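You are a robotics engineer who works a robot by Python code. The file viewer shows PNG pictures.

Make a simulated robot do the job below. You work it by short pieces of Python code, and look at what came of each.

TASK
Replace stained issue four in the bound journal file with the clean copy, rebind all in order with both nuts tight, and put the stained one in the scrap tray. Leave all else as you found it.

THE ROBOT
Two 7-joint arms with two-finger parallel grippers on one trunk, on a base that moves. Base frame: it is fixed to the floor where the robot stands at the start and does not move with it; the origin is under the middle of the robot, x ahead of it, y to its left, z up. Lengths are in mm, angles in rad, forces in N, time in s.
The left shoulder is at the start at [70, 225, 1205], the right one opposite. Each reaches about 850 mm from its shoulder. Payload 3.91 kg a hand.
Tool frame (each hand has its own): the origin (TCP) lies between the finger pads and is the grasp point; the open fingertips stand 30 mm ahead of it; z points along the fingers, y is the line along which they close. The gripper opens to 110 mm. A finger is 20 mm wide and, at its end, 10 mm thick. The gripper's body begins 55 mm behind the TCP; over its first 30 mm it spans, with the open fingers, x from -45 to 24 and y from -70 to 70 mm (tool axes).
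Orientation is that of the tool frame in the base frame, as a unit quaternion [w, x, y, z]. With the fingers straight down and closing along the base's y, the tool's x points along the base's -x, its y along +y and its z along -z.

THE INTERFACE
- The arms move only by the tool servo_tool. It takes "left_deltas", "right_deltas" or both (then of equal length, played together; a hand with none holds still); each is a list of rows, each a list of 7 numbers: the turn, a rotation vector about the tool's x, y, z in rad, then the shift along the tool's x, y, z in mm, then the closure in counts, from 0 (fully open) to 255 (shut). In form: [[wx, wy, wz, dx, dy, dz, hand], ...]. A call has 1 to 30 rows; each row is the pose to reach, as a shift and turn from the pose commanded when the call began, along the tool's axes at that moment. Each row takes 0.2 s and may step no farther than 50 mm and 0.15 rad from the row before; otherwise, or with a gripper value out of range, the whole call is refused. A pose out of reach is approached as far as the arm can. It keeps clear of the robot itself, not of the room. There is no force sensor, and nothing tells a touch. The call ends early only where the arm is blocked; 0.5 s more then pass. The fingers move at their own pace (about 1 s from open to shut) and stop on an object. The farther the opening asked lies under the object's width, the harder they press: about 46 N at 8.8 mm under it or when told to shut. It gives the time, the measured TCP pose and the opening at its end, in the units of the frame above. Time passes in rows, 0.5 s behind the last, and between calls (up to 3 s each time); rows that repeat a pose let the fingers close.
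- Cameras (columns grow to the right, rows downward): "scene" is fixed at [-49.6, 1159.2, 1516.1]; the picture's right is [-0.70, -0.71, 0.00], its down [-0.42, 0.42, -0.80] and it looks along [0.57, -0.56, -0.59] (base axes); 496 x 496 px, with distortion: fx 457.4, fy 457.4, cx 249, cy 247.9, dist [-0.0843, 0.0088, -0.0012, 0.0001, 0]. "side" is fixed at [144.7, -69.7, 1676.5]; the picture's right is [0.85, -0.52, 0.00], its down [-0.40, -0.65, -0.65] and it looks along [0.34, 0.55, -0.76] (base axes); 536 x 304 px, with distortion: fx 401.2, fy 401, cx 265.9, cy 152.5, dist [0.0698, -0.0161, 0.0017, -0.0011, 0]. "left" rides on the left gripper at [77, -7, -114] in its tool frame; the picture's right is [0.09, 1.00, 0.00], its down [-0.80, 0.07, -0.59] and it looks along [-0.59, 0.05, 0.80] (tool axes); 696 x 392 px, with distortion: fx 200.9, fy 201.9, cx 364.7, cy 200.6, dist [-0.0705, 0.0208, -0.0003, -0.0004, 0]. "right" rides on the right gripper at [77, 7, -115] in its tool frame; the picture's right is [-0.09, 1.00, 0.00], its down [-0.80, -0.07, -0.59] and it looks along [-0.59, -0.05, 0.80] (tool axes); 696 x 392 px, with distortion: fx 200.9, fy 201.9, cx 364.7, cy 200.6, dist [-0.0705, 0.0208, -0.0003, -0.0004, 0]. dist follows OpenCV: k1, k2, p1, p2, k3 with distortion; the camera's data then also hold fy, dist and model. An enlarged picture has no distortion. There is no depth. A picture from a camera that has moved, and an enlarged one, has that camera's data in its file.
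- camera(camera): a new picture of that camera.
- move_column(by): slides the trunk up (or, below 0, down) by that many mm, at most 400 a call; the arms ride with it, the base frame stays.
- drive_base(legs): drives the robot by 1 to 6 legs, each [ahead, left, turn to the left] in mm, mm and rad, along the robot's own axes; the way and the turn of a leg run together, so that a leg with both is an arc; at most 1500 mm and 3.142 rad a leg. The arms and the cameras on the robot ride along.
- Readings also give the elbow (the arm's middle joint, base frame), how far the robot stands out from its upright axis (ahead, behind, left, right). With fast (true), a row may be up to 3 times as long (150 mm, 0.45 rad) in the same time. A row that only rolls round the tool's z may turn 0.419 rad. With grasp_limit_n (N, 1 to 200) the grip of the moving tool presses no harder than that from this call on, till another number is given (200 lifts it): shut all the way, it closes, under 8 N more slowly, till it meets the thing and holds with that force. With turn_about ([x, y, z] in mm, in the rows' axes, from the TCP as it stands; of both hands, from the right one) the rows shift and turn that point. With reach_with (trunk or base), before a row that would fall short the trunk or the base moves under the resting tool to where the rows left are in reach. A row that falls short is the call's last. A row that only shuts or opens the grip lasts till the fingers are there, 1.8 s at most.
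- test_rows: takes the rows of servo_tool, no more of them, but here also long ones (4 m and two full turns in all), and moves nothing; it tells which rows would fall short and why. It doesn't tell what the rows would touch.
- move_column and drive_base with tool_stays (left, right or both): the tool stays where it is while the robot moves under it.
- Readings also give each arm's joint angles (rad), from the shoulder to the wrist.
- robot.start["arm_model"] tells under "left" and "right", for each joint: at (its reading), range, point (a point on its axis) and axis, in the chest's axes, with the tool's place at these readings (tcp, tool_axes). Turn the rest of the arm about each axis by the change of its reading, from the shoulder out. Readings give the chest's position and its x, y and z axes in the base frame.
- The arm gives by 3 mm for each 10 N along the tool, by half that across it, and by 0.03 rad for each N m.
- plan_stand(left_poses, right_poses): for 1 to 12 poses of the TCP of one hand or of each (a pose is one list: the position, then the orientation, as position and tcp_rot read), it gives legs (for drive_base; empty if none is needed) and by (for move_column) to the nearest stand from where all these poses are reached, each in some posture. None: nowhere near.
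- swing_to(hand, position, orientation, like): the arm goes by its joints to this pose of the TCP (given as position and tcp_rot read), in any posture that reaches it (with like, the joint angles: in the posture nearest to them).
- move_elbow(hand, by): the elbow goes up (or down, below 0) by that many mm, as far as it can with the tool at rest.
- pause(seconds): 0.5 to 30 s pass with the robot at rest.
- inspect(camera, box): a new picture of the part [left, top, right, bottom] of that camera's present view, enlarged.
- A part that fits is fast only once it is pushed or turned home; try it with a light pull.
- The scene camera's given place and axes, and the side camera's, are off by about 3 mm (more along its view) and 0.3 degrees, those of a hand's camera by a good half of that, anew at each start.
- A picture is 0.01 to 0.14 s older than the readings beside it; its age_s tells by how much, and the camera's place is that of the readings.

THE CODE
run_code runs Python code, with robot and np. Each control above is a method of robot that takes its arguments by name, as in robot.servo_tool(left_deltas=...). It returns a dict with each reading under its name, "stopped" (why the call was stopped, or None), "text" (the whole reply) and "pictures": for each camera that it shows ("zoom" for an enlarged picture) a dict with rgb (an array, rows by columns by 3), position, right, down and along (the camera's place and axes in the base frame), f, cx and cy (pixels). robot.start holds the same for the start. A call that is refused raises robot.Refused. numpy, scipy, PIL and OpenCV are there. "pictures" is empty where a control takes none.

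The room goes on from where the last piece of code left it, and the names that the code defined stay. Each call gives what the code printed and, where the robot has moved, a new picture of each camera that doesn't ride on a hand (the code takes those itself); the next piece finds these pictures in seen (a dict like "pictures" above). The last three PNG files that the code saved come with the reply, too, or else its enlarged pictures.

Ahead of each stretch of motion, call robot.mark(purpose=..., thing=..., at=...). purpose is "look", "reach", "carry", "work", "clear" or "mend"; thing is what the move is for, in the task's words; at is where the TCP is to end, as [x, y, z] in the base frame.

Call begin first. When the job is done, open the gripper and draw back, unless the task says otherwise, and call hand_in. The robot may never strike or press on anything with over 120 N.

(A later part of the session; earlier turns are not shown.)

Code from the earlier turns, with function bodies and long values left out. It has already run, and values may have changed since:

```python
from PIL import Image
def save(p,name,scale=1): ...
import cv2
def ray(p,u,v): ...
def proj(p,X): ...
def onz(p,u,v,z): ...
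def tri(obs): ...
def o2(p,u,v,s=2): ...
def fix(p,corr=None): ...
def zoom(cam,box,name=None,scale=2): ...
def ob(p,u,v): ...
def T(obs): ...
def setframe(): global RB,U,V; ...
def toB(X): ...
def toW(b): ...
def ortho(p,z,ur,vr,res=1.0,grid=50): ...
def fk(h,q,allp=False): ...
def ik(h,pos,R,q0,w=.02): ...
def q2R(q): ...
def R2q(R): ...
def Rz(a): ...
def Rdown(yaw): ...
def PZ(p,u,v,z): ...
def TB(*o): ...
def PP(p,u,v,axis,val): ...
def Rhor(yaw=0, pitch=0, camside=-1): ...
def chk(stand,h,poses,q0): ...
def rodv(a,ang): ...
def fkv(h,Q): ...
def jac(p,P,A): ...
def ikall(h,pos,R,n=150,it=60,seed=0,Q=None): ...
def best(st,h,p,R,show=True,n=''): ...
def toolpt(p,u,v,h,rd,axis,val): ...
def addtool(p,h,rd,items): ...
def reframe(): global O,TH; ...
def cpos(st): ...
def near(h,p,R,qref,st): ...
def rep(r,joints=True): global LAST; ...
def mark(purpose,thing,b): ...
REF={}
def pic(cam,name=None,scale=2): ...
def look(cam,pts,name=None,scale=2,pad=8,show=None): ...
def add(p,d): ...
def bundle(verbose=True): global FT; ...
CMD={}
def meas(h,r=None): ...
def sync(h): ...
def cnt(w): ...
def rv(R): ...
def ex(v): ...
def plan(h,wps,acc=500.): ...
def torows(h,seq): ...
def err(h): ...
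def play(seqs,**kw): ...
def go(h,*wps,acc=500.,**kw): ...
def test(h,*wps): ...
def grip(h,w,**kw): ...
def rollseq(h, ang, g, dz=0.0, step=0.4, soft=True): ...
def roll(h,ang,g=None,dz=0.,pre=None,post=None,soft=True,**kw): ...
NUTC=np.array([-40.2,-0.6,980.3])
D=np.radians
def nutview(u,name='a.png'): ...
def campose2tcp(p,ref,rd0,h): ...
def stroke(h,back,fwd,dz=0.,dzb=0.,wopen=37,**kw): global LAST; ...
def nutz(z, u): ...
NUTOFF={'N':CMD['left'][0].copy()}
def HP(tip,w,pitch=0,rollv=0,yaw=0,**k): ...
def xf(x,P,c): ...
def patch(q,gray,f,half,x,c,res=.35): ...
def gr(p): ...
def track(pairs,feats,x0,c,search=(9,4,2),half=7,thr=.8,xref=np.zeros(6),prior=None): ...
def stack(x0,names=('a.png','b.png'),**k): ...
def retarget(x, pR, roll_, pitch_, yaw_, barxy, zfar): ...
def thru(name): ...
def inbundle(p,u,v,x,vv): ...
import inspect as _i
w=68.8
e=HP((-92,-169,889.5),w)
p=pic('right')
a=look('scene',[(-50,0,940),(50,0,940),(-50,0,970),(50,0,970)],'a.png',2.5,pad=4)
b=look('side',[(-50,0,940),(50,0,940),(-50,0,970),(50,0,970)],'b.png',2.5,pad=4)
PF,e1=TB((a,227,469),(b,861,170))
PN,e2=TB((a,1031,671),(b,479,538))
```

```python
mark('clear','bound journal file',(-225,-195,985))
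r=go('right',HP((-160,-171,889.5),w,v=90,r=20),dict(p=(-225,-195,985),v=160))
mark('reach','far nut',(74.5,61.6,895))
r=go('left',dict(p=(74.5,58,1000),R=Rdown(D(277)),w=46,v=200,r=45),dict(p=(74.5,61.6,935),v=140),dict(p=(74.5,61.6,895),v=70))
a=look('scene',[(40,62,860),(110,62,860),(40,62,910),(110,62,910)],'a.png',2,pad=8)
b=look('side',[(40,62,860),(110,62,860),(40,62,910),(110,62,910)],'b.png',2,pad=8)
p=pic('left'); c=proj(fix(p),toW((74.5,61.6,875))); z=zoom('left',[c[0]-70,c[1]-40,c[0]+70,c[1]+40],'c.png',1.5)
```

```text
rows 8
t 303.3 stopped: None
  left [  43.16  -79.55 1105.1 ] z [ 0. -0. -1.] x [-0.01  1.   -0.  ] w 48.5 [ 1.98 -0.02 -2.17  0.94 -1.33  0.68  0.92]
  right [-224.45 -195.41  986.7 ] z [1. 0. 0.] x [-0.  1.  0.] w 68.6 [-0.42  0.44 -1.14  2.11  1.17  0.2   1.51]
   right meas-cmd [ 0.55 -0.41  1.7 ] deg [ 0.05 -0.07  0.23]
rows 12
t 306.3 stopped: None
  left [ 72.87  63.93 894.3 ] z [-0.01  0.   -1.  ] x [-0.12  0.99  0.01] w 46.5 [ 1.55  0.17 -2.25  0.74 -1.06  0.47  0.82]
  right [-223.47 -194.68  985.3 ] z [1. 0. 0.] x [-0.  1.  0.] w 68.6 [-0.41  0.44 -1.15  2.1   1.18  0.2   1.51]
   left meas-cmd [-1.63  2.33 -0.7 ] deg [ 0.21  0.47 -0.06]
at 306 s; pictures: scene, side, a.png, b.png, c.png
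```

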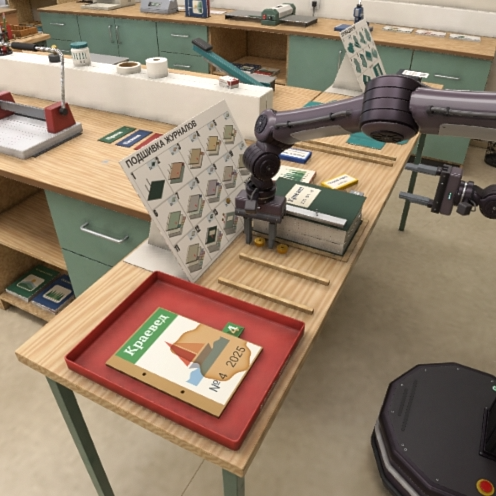

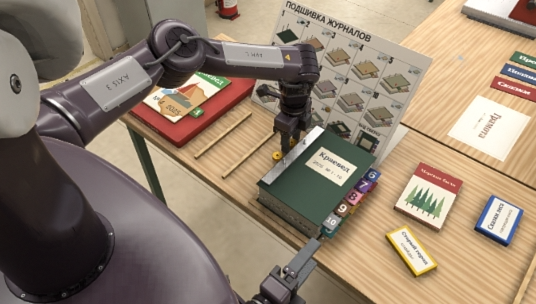

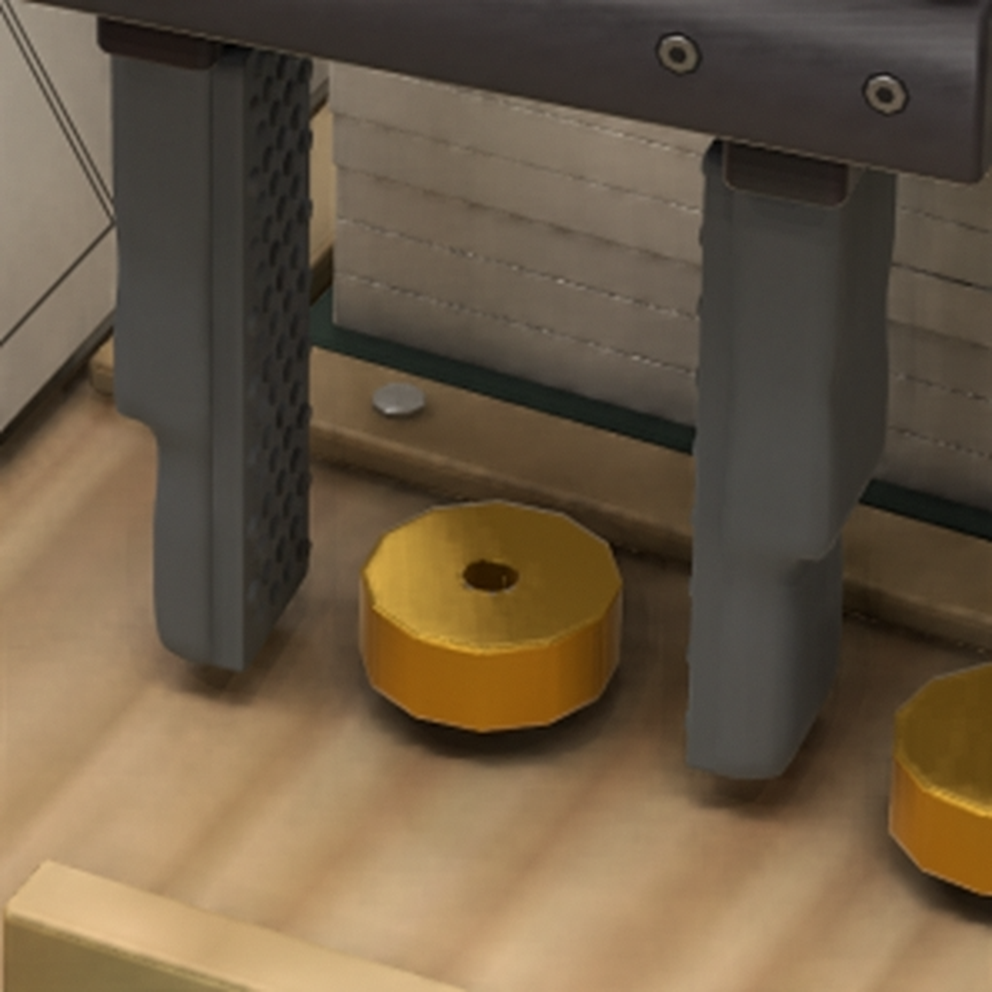

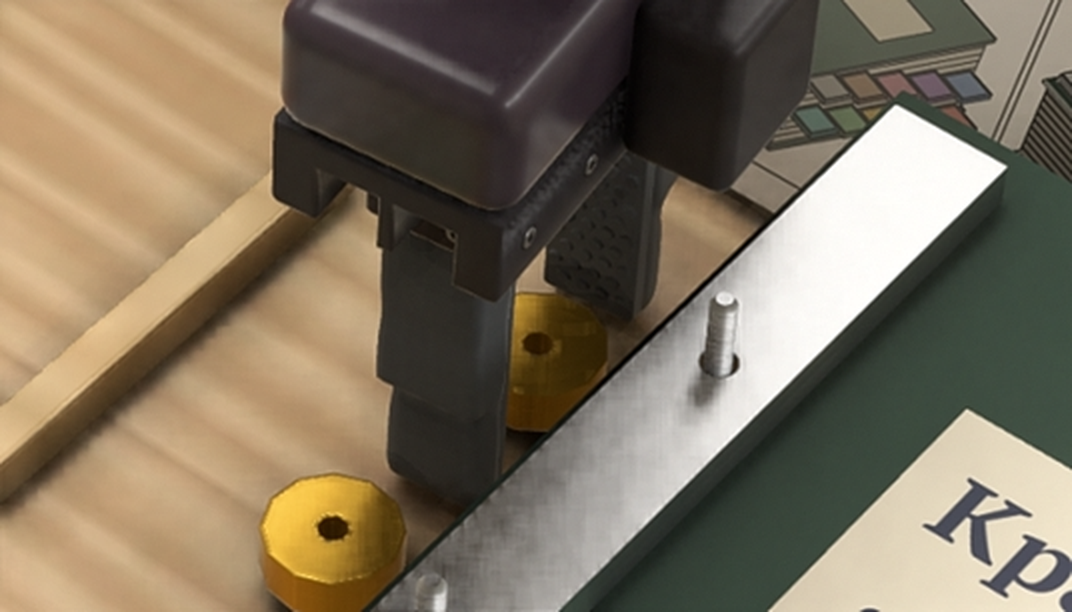

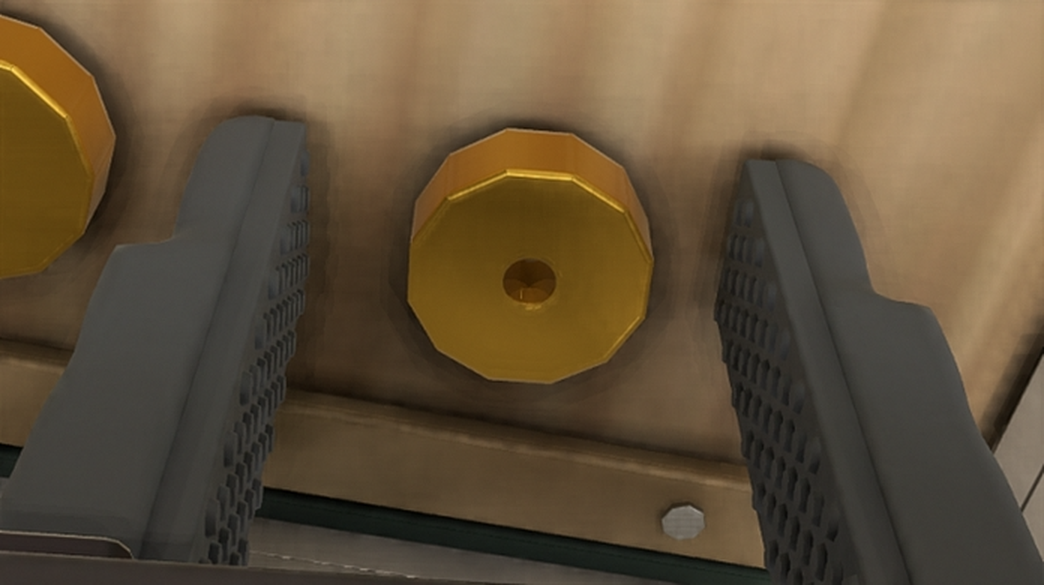

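```python
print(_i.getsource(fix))
X=PZ(z,530,282,875.7); pm,Rm=meas('left'); print(X, Rm.T@(X-pm))
# finger tip corners in the scene camera
for q in ((243,669),(309,571),(688,765)): print(PZ(a,*q,865.3))
print(PZ(a,490,576,875.7))
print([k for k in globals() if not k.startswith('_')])
```

```text
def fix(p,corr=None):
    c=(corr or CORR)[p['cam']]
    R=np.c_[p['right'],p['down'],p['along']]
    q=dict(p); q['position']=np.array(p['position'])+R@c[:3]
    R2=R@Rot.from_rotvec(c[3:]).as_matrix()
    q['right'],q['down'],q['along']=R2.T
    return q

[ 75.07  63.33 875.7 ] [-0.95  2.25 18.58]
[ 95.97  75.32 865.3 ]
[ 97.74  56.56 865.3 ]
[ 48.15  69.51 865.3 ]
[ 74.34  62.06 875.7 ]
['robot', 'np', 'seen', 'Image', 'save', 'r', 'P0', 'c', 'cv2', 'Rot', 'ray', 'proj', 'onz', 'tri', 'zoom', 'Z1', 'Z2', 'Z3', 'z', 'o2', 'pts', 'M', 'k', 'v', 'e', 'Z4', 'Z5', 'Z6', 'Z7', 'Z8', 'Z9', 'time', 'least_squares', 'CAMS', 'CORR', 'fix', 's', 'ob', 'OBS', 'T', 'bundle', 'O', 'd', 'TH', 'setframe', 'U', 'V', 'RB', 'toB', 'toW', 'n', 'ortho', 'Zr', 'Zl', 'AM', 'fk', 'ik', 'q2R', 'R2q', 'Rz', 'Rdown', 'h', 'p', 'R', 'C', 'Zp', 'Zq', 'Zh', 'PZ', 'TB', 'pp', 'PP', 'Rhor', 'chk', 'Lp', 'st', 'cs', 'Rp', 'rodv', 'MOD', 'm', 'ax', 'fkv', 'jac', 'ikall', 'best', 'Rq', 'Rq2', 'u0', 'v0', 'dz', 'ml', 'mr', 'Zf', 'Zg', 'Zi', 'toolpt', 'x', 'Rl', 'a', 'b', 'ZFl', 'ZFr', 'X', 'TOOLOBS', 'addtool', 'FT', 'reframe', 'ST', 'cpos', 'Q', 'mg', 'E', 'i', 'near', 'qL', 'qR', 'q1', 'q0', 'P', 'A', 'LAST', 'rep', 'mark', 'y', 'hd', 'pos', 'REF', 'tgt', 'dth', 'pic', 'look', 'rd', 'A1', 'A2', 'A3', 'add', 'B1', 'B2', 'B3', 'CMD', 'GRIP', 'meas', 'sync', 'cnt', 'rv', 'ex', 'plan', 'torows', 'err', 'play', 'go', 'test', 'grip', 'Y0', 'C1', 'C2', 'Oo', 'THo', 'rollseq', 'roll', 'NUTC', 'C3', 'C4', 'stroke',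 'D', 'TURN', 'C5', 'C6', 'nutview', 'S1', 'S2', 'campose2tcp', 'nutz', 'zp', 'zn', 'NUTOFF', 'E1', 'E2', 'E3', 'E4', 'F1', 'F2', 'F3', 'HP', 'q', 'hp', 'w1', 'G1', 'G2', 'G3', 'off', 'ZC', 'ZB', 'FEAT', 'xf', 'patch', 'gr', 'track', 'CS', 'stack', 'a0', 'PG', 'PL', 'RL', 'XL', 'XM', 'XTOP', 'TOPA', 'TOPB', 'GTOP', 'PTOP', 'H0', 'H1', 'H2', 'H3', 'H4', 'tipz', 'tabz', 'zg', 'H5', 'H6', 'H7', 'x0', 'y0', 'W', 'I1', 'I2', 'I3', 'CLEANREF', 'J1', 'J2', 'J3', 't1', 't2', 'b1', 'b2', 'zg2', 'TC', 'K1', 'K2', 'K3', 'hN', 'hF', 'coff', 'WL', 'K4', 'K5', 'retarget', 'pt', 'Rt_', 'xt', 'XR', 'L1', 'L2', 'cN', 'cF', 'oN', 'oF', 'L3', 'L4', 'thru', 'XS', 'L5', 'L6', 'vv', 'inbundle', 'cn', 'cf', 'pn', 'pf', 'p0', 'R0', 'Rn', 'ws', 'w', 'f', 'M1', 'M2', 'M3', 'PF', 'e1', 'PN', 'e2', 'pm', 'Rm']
at 306 s; pictures: none, as the robot has not moved
```

```python
print(NUTOFF,NUTC)
R=Rdown(D(277))
r=play({'left':[(np.array([75.2,60.7,895.]),R,255)]*2})
p=pic('left'); c=proj(fix(p),toW((74.5,61.6,875))); z=zoom('left',[c[0]-70,c[1]-40,c[0]+70,c[1]+40],'c.png',1.5)
a=look('scene',[(40,62,860),(110,62,860),(40,62,910),(110,62,910)],'a.png',2,pad=8)
test('left',dict(p=(74.5,60.7,990)),dict(p=(39.2,-.2,1002),R=Rdown(D(375))))
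```

```text
{'N': array([-40.2,  -0.6, 986.2]), 'F': array([ 40. ,  -0.3, 986.5])} [-40.2  -0.6 980.3]
t 307.9 stopped: None
  left [ 74.77  62.66 895.  ] z [-0.  0. -1.] x [-0.13  0.99  0.  ] w 24.0 [ 1.55  0.16 -2.25  0.73 -1.06  0.47  0.83]
  right [-223.44 -194.58  985.3 ] z [1. 0. 0.] x [-0.  1.  0.] w 68.6 [-0.41  0.44 -1.15  2.1   1.18  0.2   1.51]
   left meas-cmd [-0.43  1.96  0.  ] deg [0.1  0.23 0.26]
every row is in reach
at 308 s; pictures: scene, side, c.png, a.png
```

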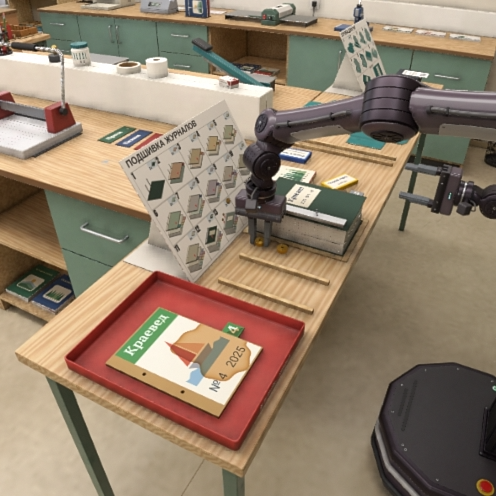

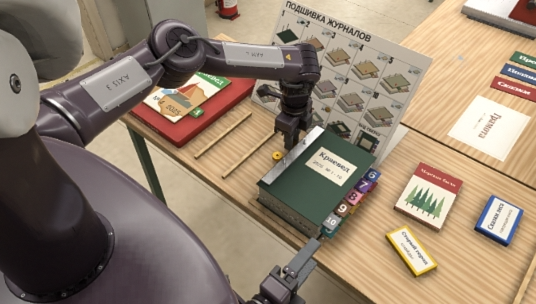

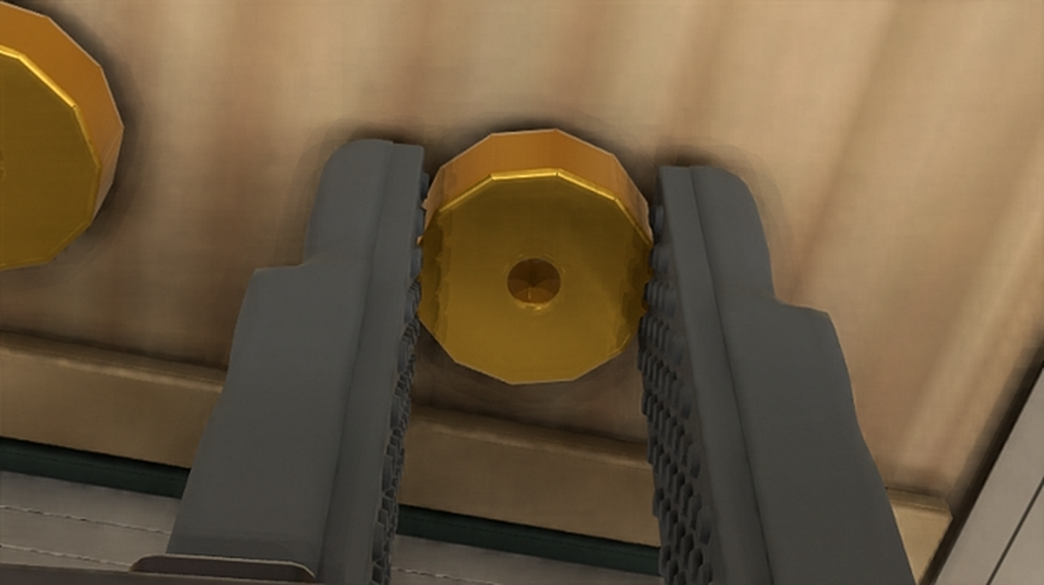

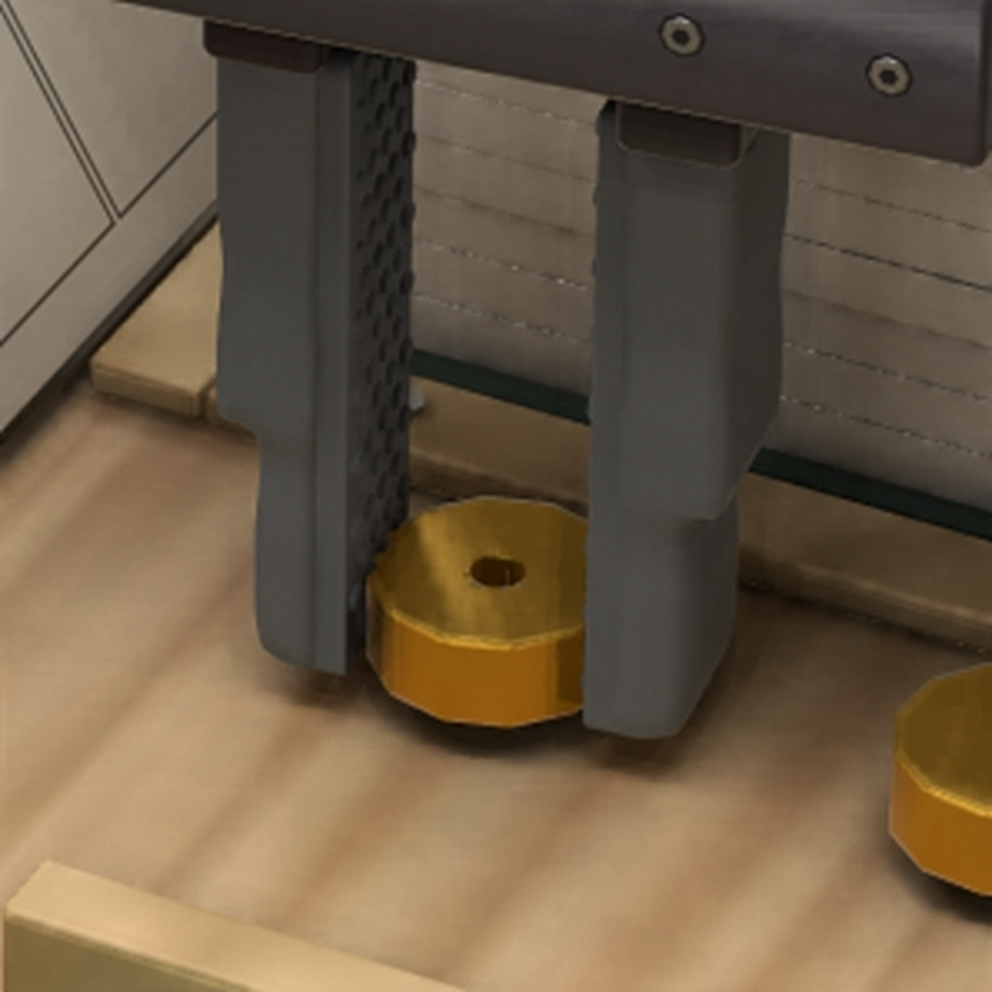

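```python
mark('carry','far nut',(39.2,-.4,986))
r=go('left',dict(p=(75,60.7,925),v=120,r=12),dict(p=(68,50,1012),R=Rdown(D(325)),v=160,om=1.2,r=25),dict(p=(39.3,-.5,1011),R=Rdown(D(375)),v=120,om=1.2,r=6),dict(p=(39.3,-.5,1000),v=40),fast=True)
def views(u,v,zt):
    global a,b,z
    a=look('scene',[(u-25,v,945),(u+25,v,945),(u-25,v,zt+10),(u+25,v,zt+10)],'a.png',2,pad=6)
    b=look('side',[(u-25,v,945),(u+25,v,945),(u,v-25,zt+10),(u,v+25,zt+10)],'b.png',2.4,pad=6)
    p=pic('left'); c=proj(fix(p),toW((u,v,zt))); z=zoom('left',[c[0]-70,c[1]-45,c[0]+70,c[1]+35],'c.png',1.5)
views(39.2,-.2,980.7)
```

```text
rows 12
t 310.8 stopped: None
  left [  37.88   -1.03 1001.1 ] z [-0. -0. -1.] x [-0.96 -0.26  0.  ] w 24.0 [ 1.74  0.26 -1.99  1.08 -1.31  0.32  2.66]
  right [-223.44 -194.58  985.3 ] z [1. 0. 0.] x [-0.  1.  0.] w 68.6 [-0.41  0.44 -1.15  2.11  1.18  0.2   1.51]
   left meas-cmd [-1.42 -0.53  1.1 ] deg [-0.11  0.12  0.13]
at 311 s; pictures: scene, side, a.png, b.png, c.png
```

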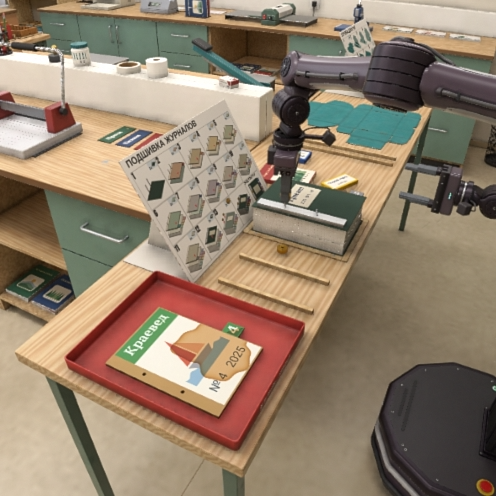

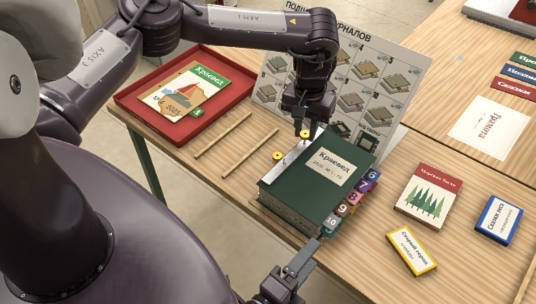

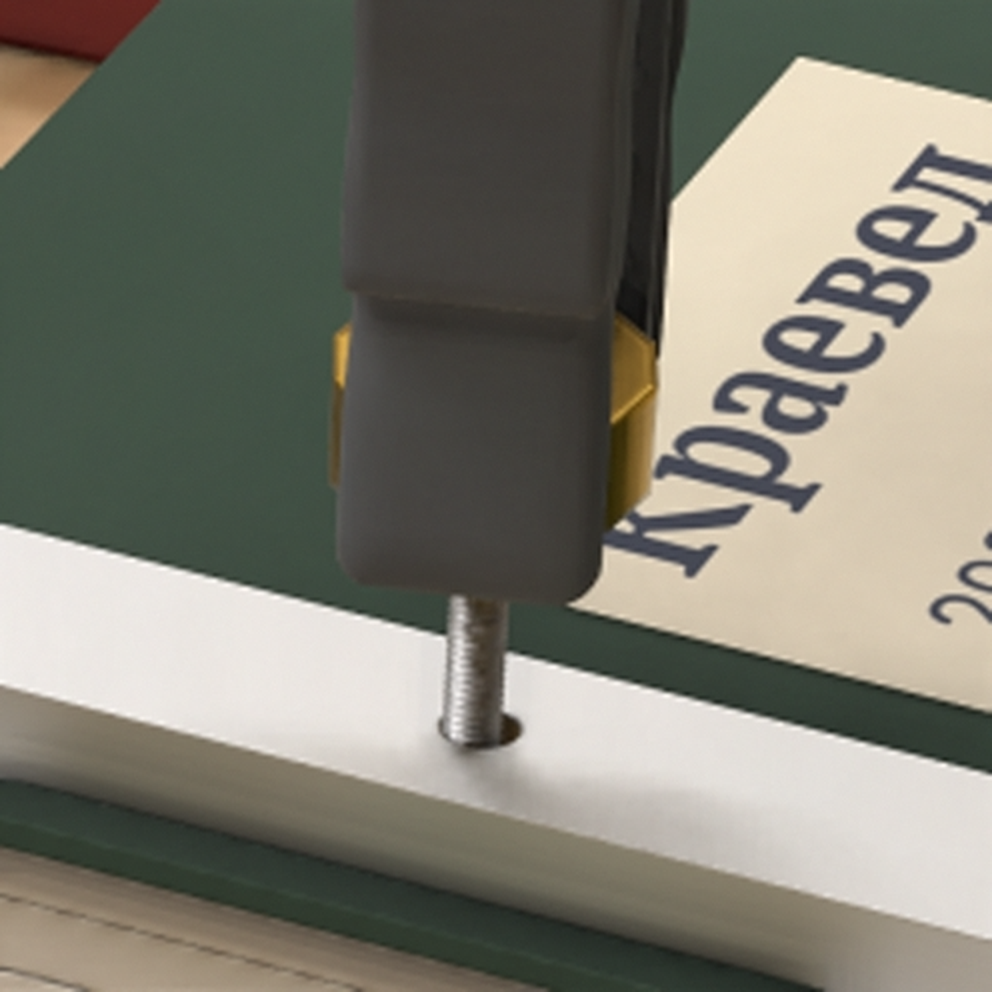

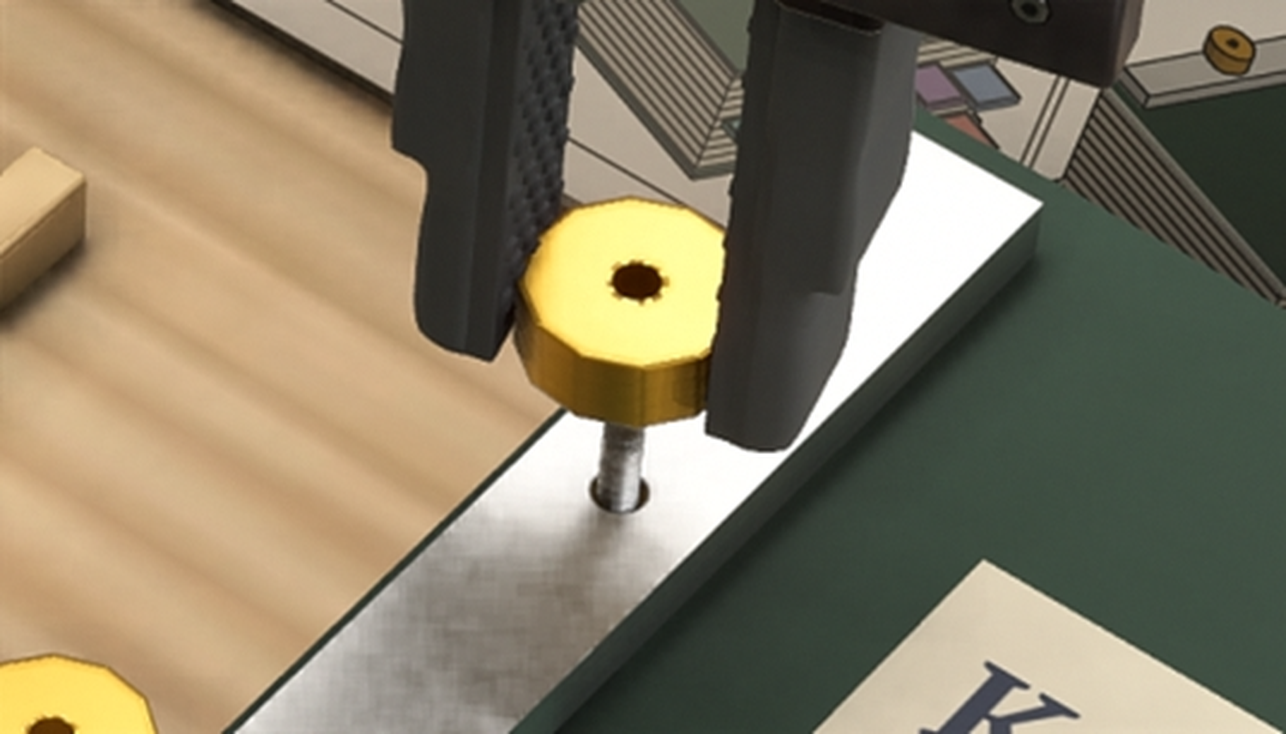

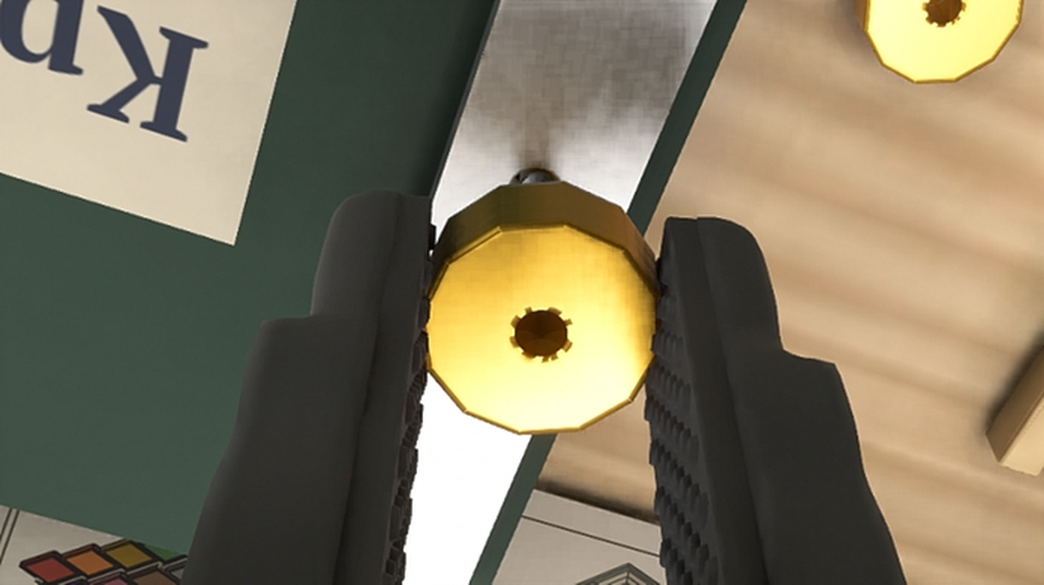

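```python
for yy in (355,365,375): print(TB((a,495.5,yy),(b,637,281)))
for zz in (980,980.7,981.5): print(PZ(b,637,281,zz))
def px(p,X): return ((proj(fix(p),toW(X))+.5)*p['s']-.5).round(1)
for zz in (946,950,955,961.5,971,980.7): print(zz,px(a,(*PF[:2],zz)),px(b,(*PF[:2],zz)))
def draw(p,pts,name):
    im=np.array(Image.open(name).convert('RGB'))
    for X in pts:
        q=px(p,X); cv2.circle(im,(int(round(q[0])),int(round(q[1]))),2,(255,0,0),-1)
    Image.fromarray(im).save(name)
def ring(c,zz,r,n=36): return [(c[0]+r*np.cos(t),c[1]+r*np.sin(t),zz) for t in np.arange(n)*2*np.pi/n]
for p_,n_ in ((a,'a.png'),(b,'b.png')): draw(p_,ring(PF,980.7,13.6)+ring(PF,980.7,2.7,12)+ring(PF,950,2.5,12),n_)
```

```text
(array([ 38.86,   0.07, 981.68]), array([0.13, 0.13]))
(array([ 38.95,   0.29, 981.1 ]), array([0.17, 0.17]))
(array([ 39.04,   0.5 , 980.51]), array([0.47, 0.47]))
[ 40.05   0.87 980.  ]
[ 39.49   0.53 980.7 ]
[ 38.85   0.13 981.5 ]
946 [472.1 732.4] [617.3 488.3]
950 [474.6 690.7] [619.8 465.4]
955 [477.7 638.2] [623.1 436.5]
961.5 [481.8 569.6] [627.3 398.6]
971 [487.8 468.4] [633.6 342.5]
980.7 [494. 364.] [640.1 284.4]
at 311 s; pictures: a.png, b.png
```

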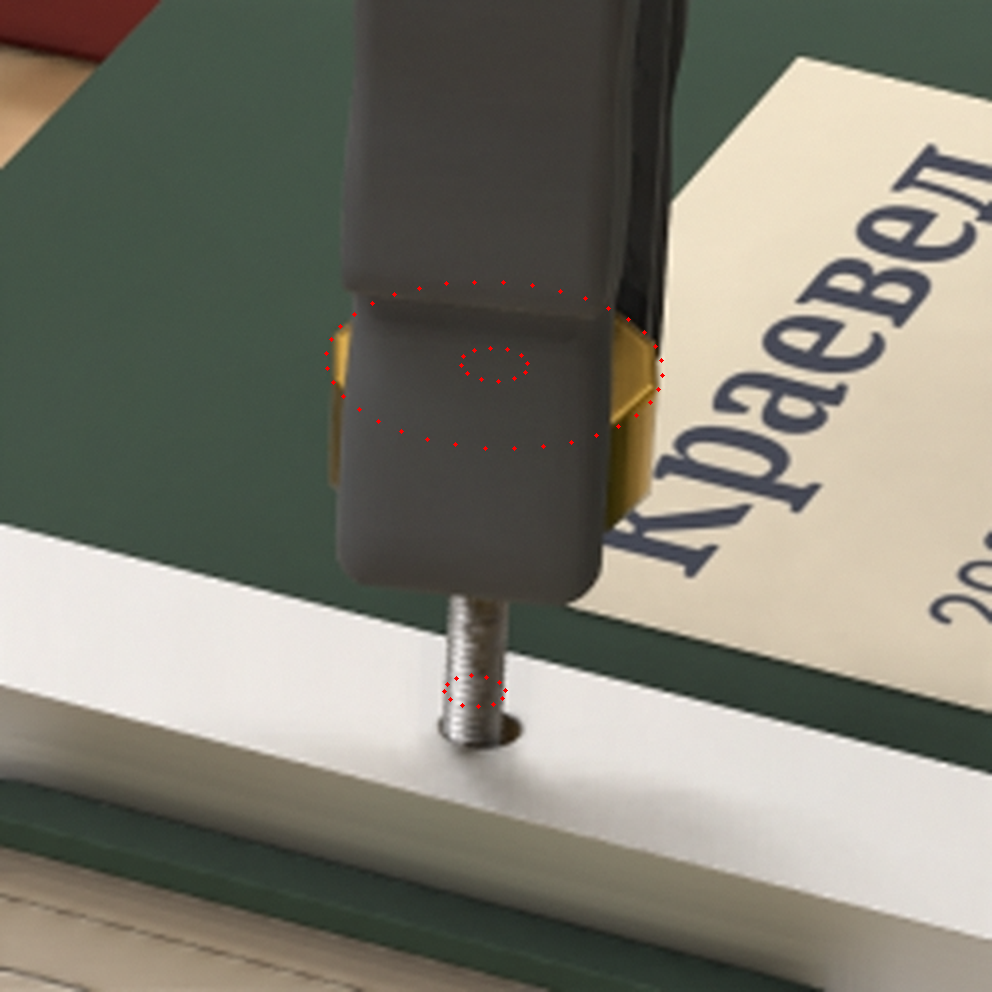

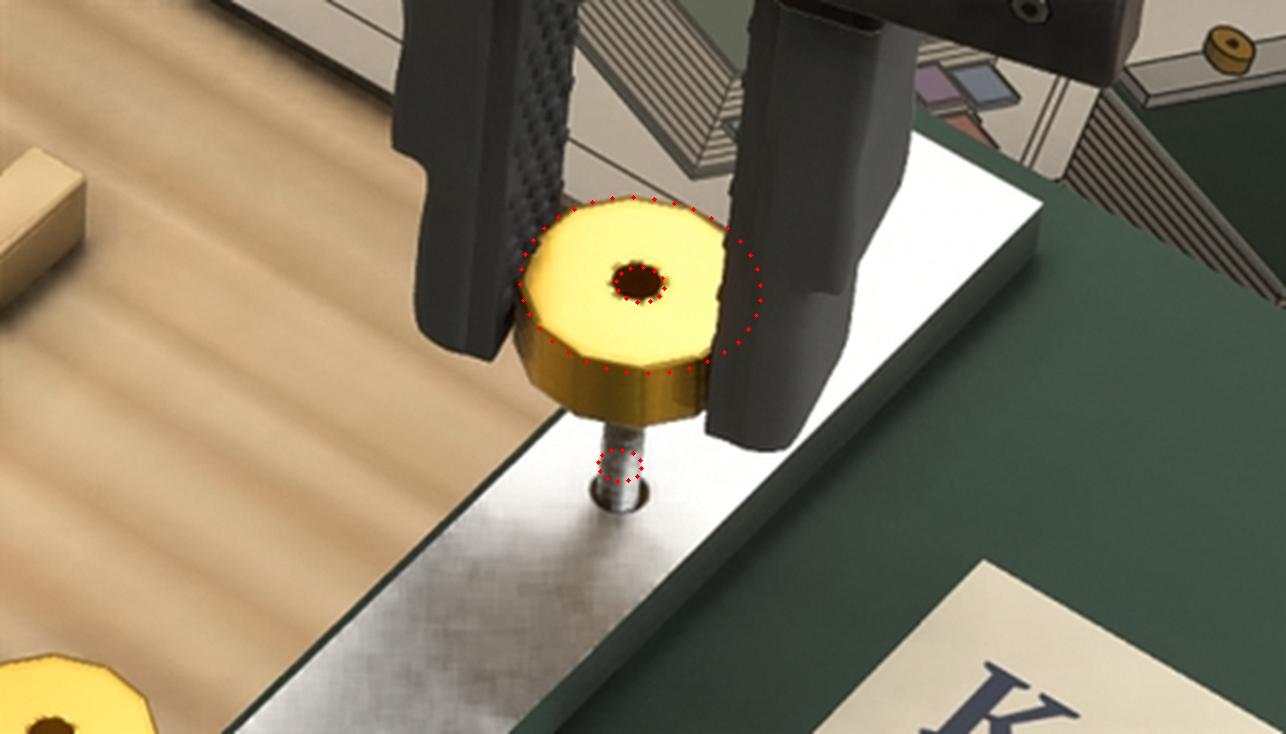

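```python
r=go('left',dict(p=(39.55,-.95,998),v=15),dict(p=(39.55,-.95,984),v=15))
views(39.2,-.2,965)
for p_,n_ in ((a,'a.png'),(b,'b.png')): draw(p_,ring(PF,965.3,13.4)+ring(PF,965.3,2.7,12),n_)
```

```text
rows 6
t 312.2 stopped: None
  left [ 37.5  -0.9 985. ] z [-0. -0. -1.] x [-0.96 -0.26  0.  ] w 24.0 [ 1.71  0.25 -2.    1.06 -1.29  0.3   2.66]
  right [-223.38 -194.71  985.2 ] z [1. 0. 0.] x [-0.  1.  0.] w 68.6 [-0.41  0.44 -1.15  2.11  1.18  0.2   1.51]
   left meas-cmd [-2.05  0.05  1.  ] deg [-0.11  0.23  0.13]
at 312 s; pictures: scene, side, c.png, a.png, b.png
```

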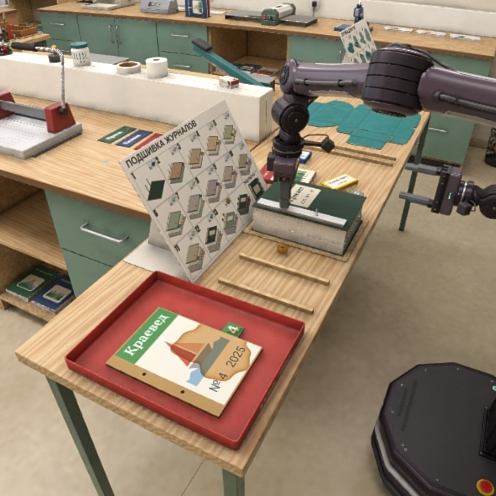

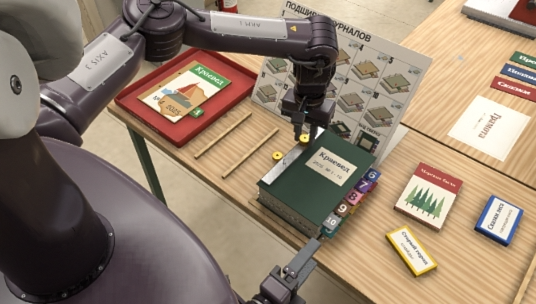

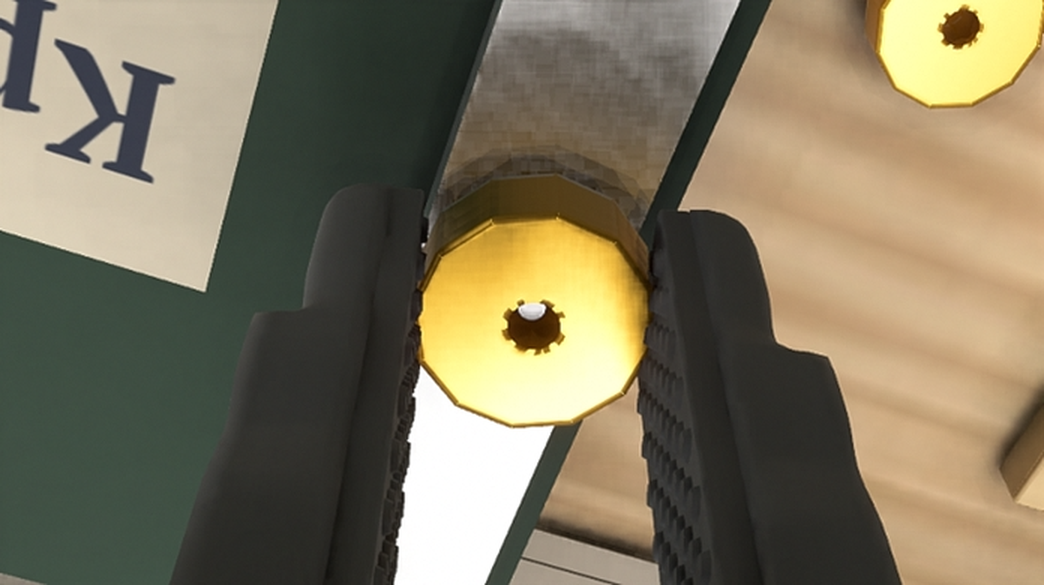

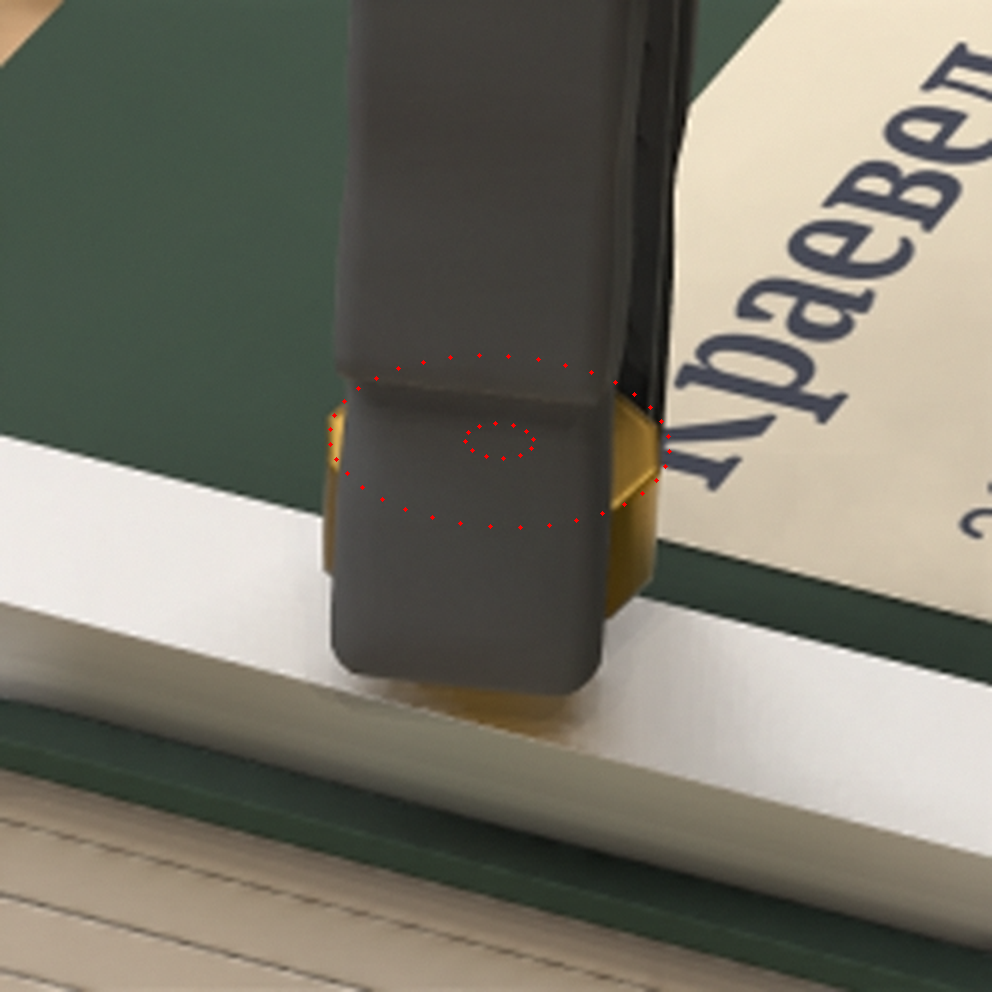

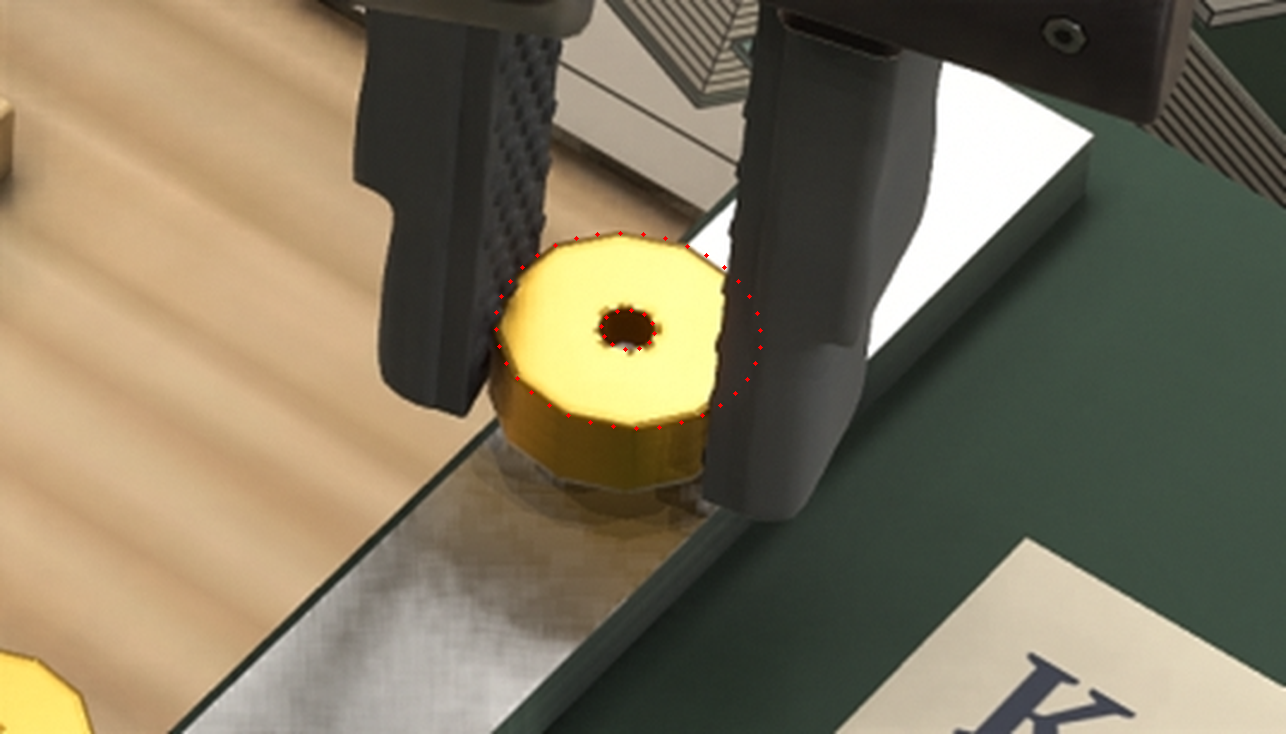

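```python
mark('work','far nut',(39.3,-.6,980.3))
CMD['left']=CMD['left']
r=play({'left':[(np.array([39.35,-.7,982.6]),CMD['left'][1]@Rz(.1),255)]})
r=roll('left',D(-324),dz=-0.8)
views(39.2,-.2,964)
for p_,n_ in ((a,'a.png'),(b,'b.png')): draw(p_,ring(PF,964,13.4)+ring(PF,964,2.7,12),n_)
print(CMD['left'])
```

```text
t 312.8 stopped: None
  left [ 40.31  -0.37 984.6 ] z [-0.  0. -1.] x [-0.99 -0.17  0.  ] w 24.0 [ 1.74  0.24 -2.05  1.07 -1.25  0.35  2.58]
  right [-223.63 -194.84  985.3 ] z [1. 0. 0.] x [-0.  1.  0.] w 68.6 [-0.41  0.44 -1.15  2.11  1.18  0.2   1.51]
   left meas-cmd [0.96 0.33 2.  ] deg [0.02 0.23 0.27]
t 316.4 stopped: None
  left [ 38.45  -0.59 982.6 ] z [ 0. -0. -1.] x [-0.71 -0.71  0.  ] w 24.0 [ 1.9   0.15 -2.4   1.19 -0.93  0.58 -2.84]
  right [-223.35 -194.93  985.2 ] z [1. 0. 0.] x [-0.  1.  0.] w 68.6 [-0.41  0.44 -1.15  2.11  1.18  0.2   1.51]
   left meas-cmd [-0.9   0.11  0.8 ] deg [-0.11 -0.03 -0.15]
(array([ 39.35,  -0.7 , 981.8 ]), array([[-0.7 , -0.71,  0.  ],
       [-0.71,  0.7 ,  0.  ],
       [ 0.  ,  0.  , -1.  ]]))
at 316 s; pictures: scene, side, c.png, a.png, b.png
```

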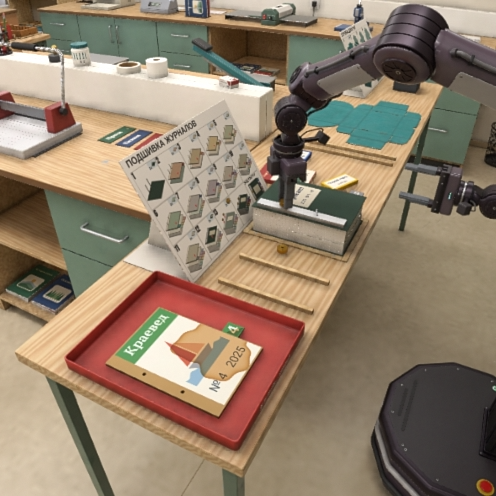

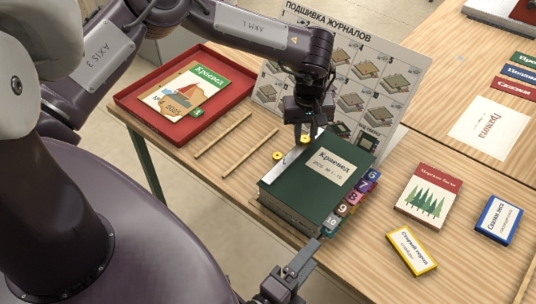

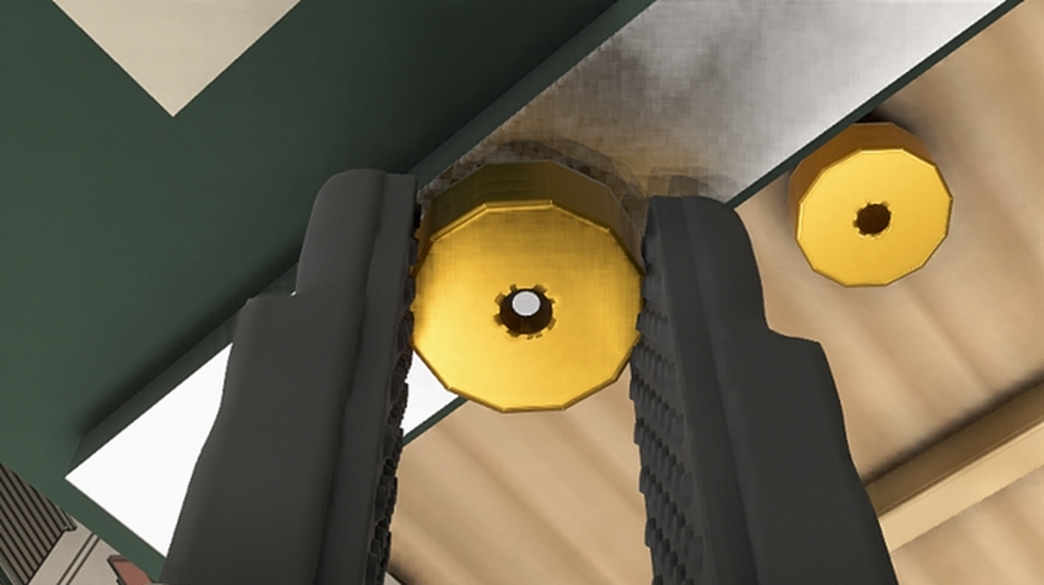

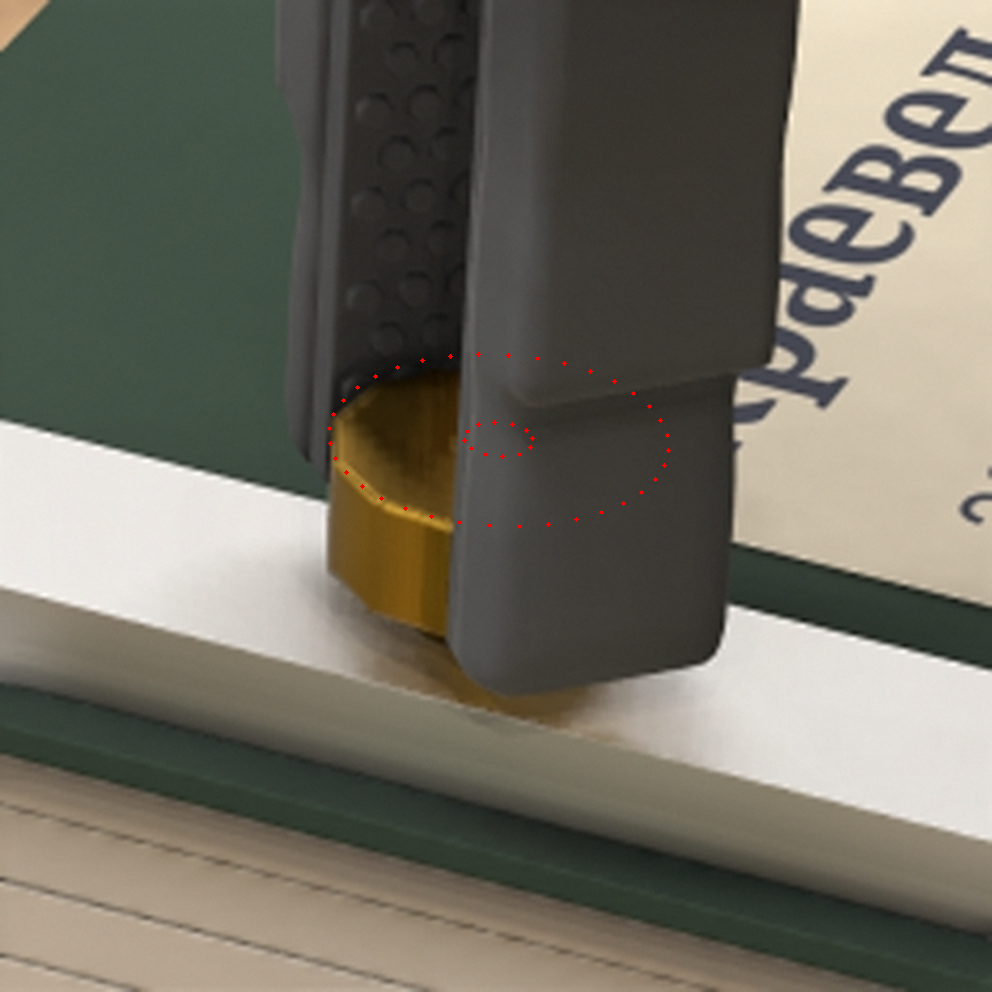

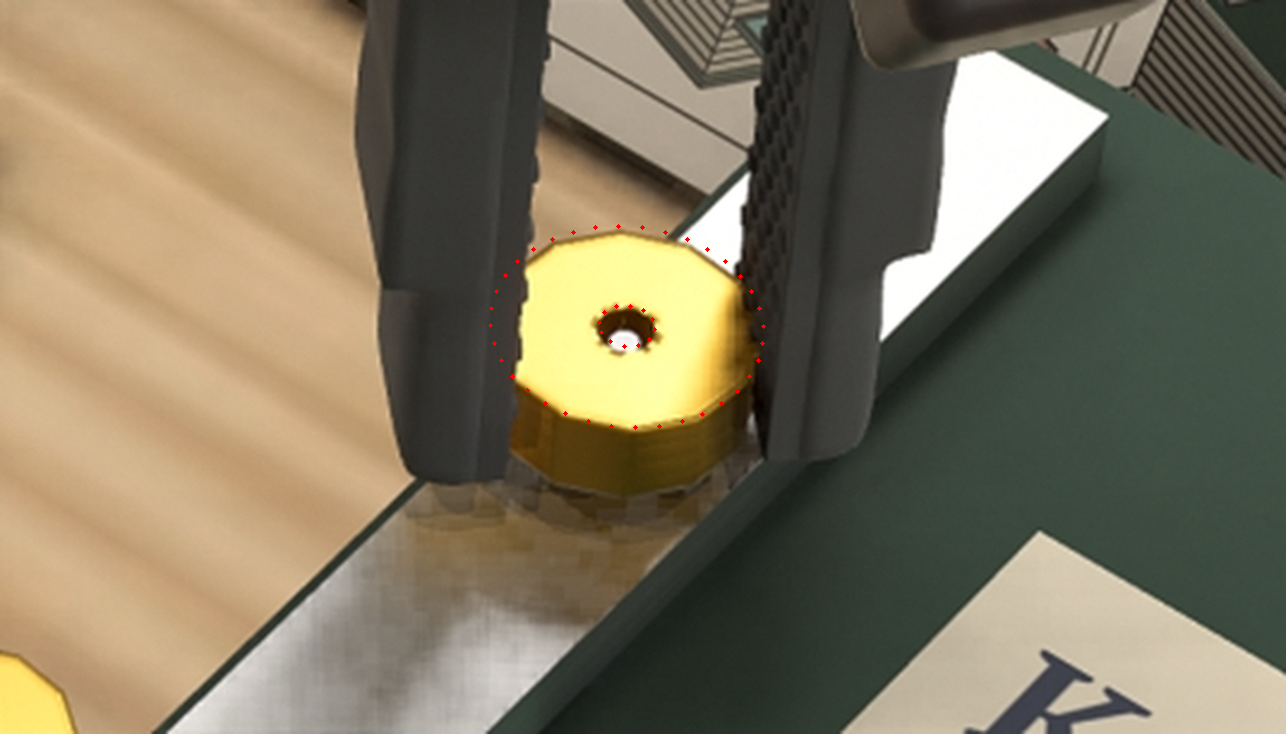

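```python
def nutz2(z,c):
    q=fix(z); im=z['rgb'].astype(float); y=(im[...,0]+im[...,1])/2-im[...,2]
    c=np.array([c[0],c[1],0.]); dirh=toB(q['position'])-c; dirh[2]=0; dirh/=-np.linalg.norm(dirh)
    zs=np.arange(952,975,.05); out=[]
    for a_ in (-.25,0,.25):
        e=c+Rz(a_)@dirh*13.4
        px_=proj(q,toW(e+np.outer(zs,[0,0,1]))).astype(np.float32)
        val=cv2.remap(y.astype(np.float32),px_[:,0][None],px_[:,1][None],cv2.INTER_LINEAR)[0]
        hi=np.where(val>(np.percentile(val[:60],50)+np.percentile(val[-60:],50))/2)[0]
        out.append(zs[hi.max()])
    return np.round(np.mean(out),2),np.round(out,1)
print(nutz2(b,PF), nutz2(REF['side_nuts'],(40,0)), nutz2(REF['side_nuts'],(-40,0)))
for i in range(2):
    r=stroke('left',D(330),D(-330),dz=-0.6)
    views(39.2,-.2,963); print(nutz2(b,PF))
for p_,n_ in ((a,'a.png'),(b,'b.png')): draw(p_,ring(PF,962,13.4)+ring(PF,962,2.7,12),n_)
```

```text
(np.float64(963.53), array([963. , 964.1, 963.4])) (np.float64(960.37), array([960. , 960.6, 960.4])) (np.float64(959.77), array([959.6, 959.9, 959.8]))
t 324.1 [ 39.55  -0.43 981.1 ] w 25.3 j7 -2.876 err [ 0.2   0.27 -0.1 ] [-0.11 -0.03 -0.15]
(np.float64(963.45), array([962.2, 965.5, 962.6]))
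t 332.0 [ 37.28   0.02 981.5 ] w 25.7 j7 -2.871 err [-2.07  0.72  0.9 ] [-0.39  0.14  0.16]
(np.float64(962.87), array([961.4, 965.2, 961.9]))
at 332 s; pictures: scene, side, c.png, a.png, b.png
```

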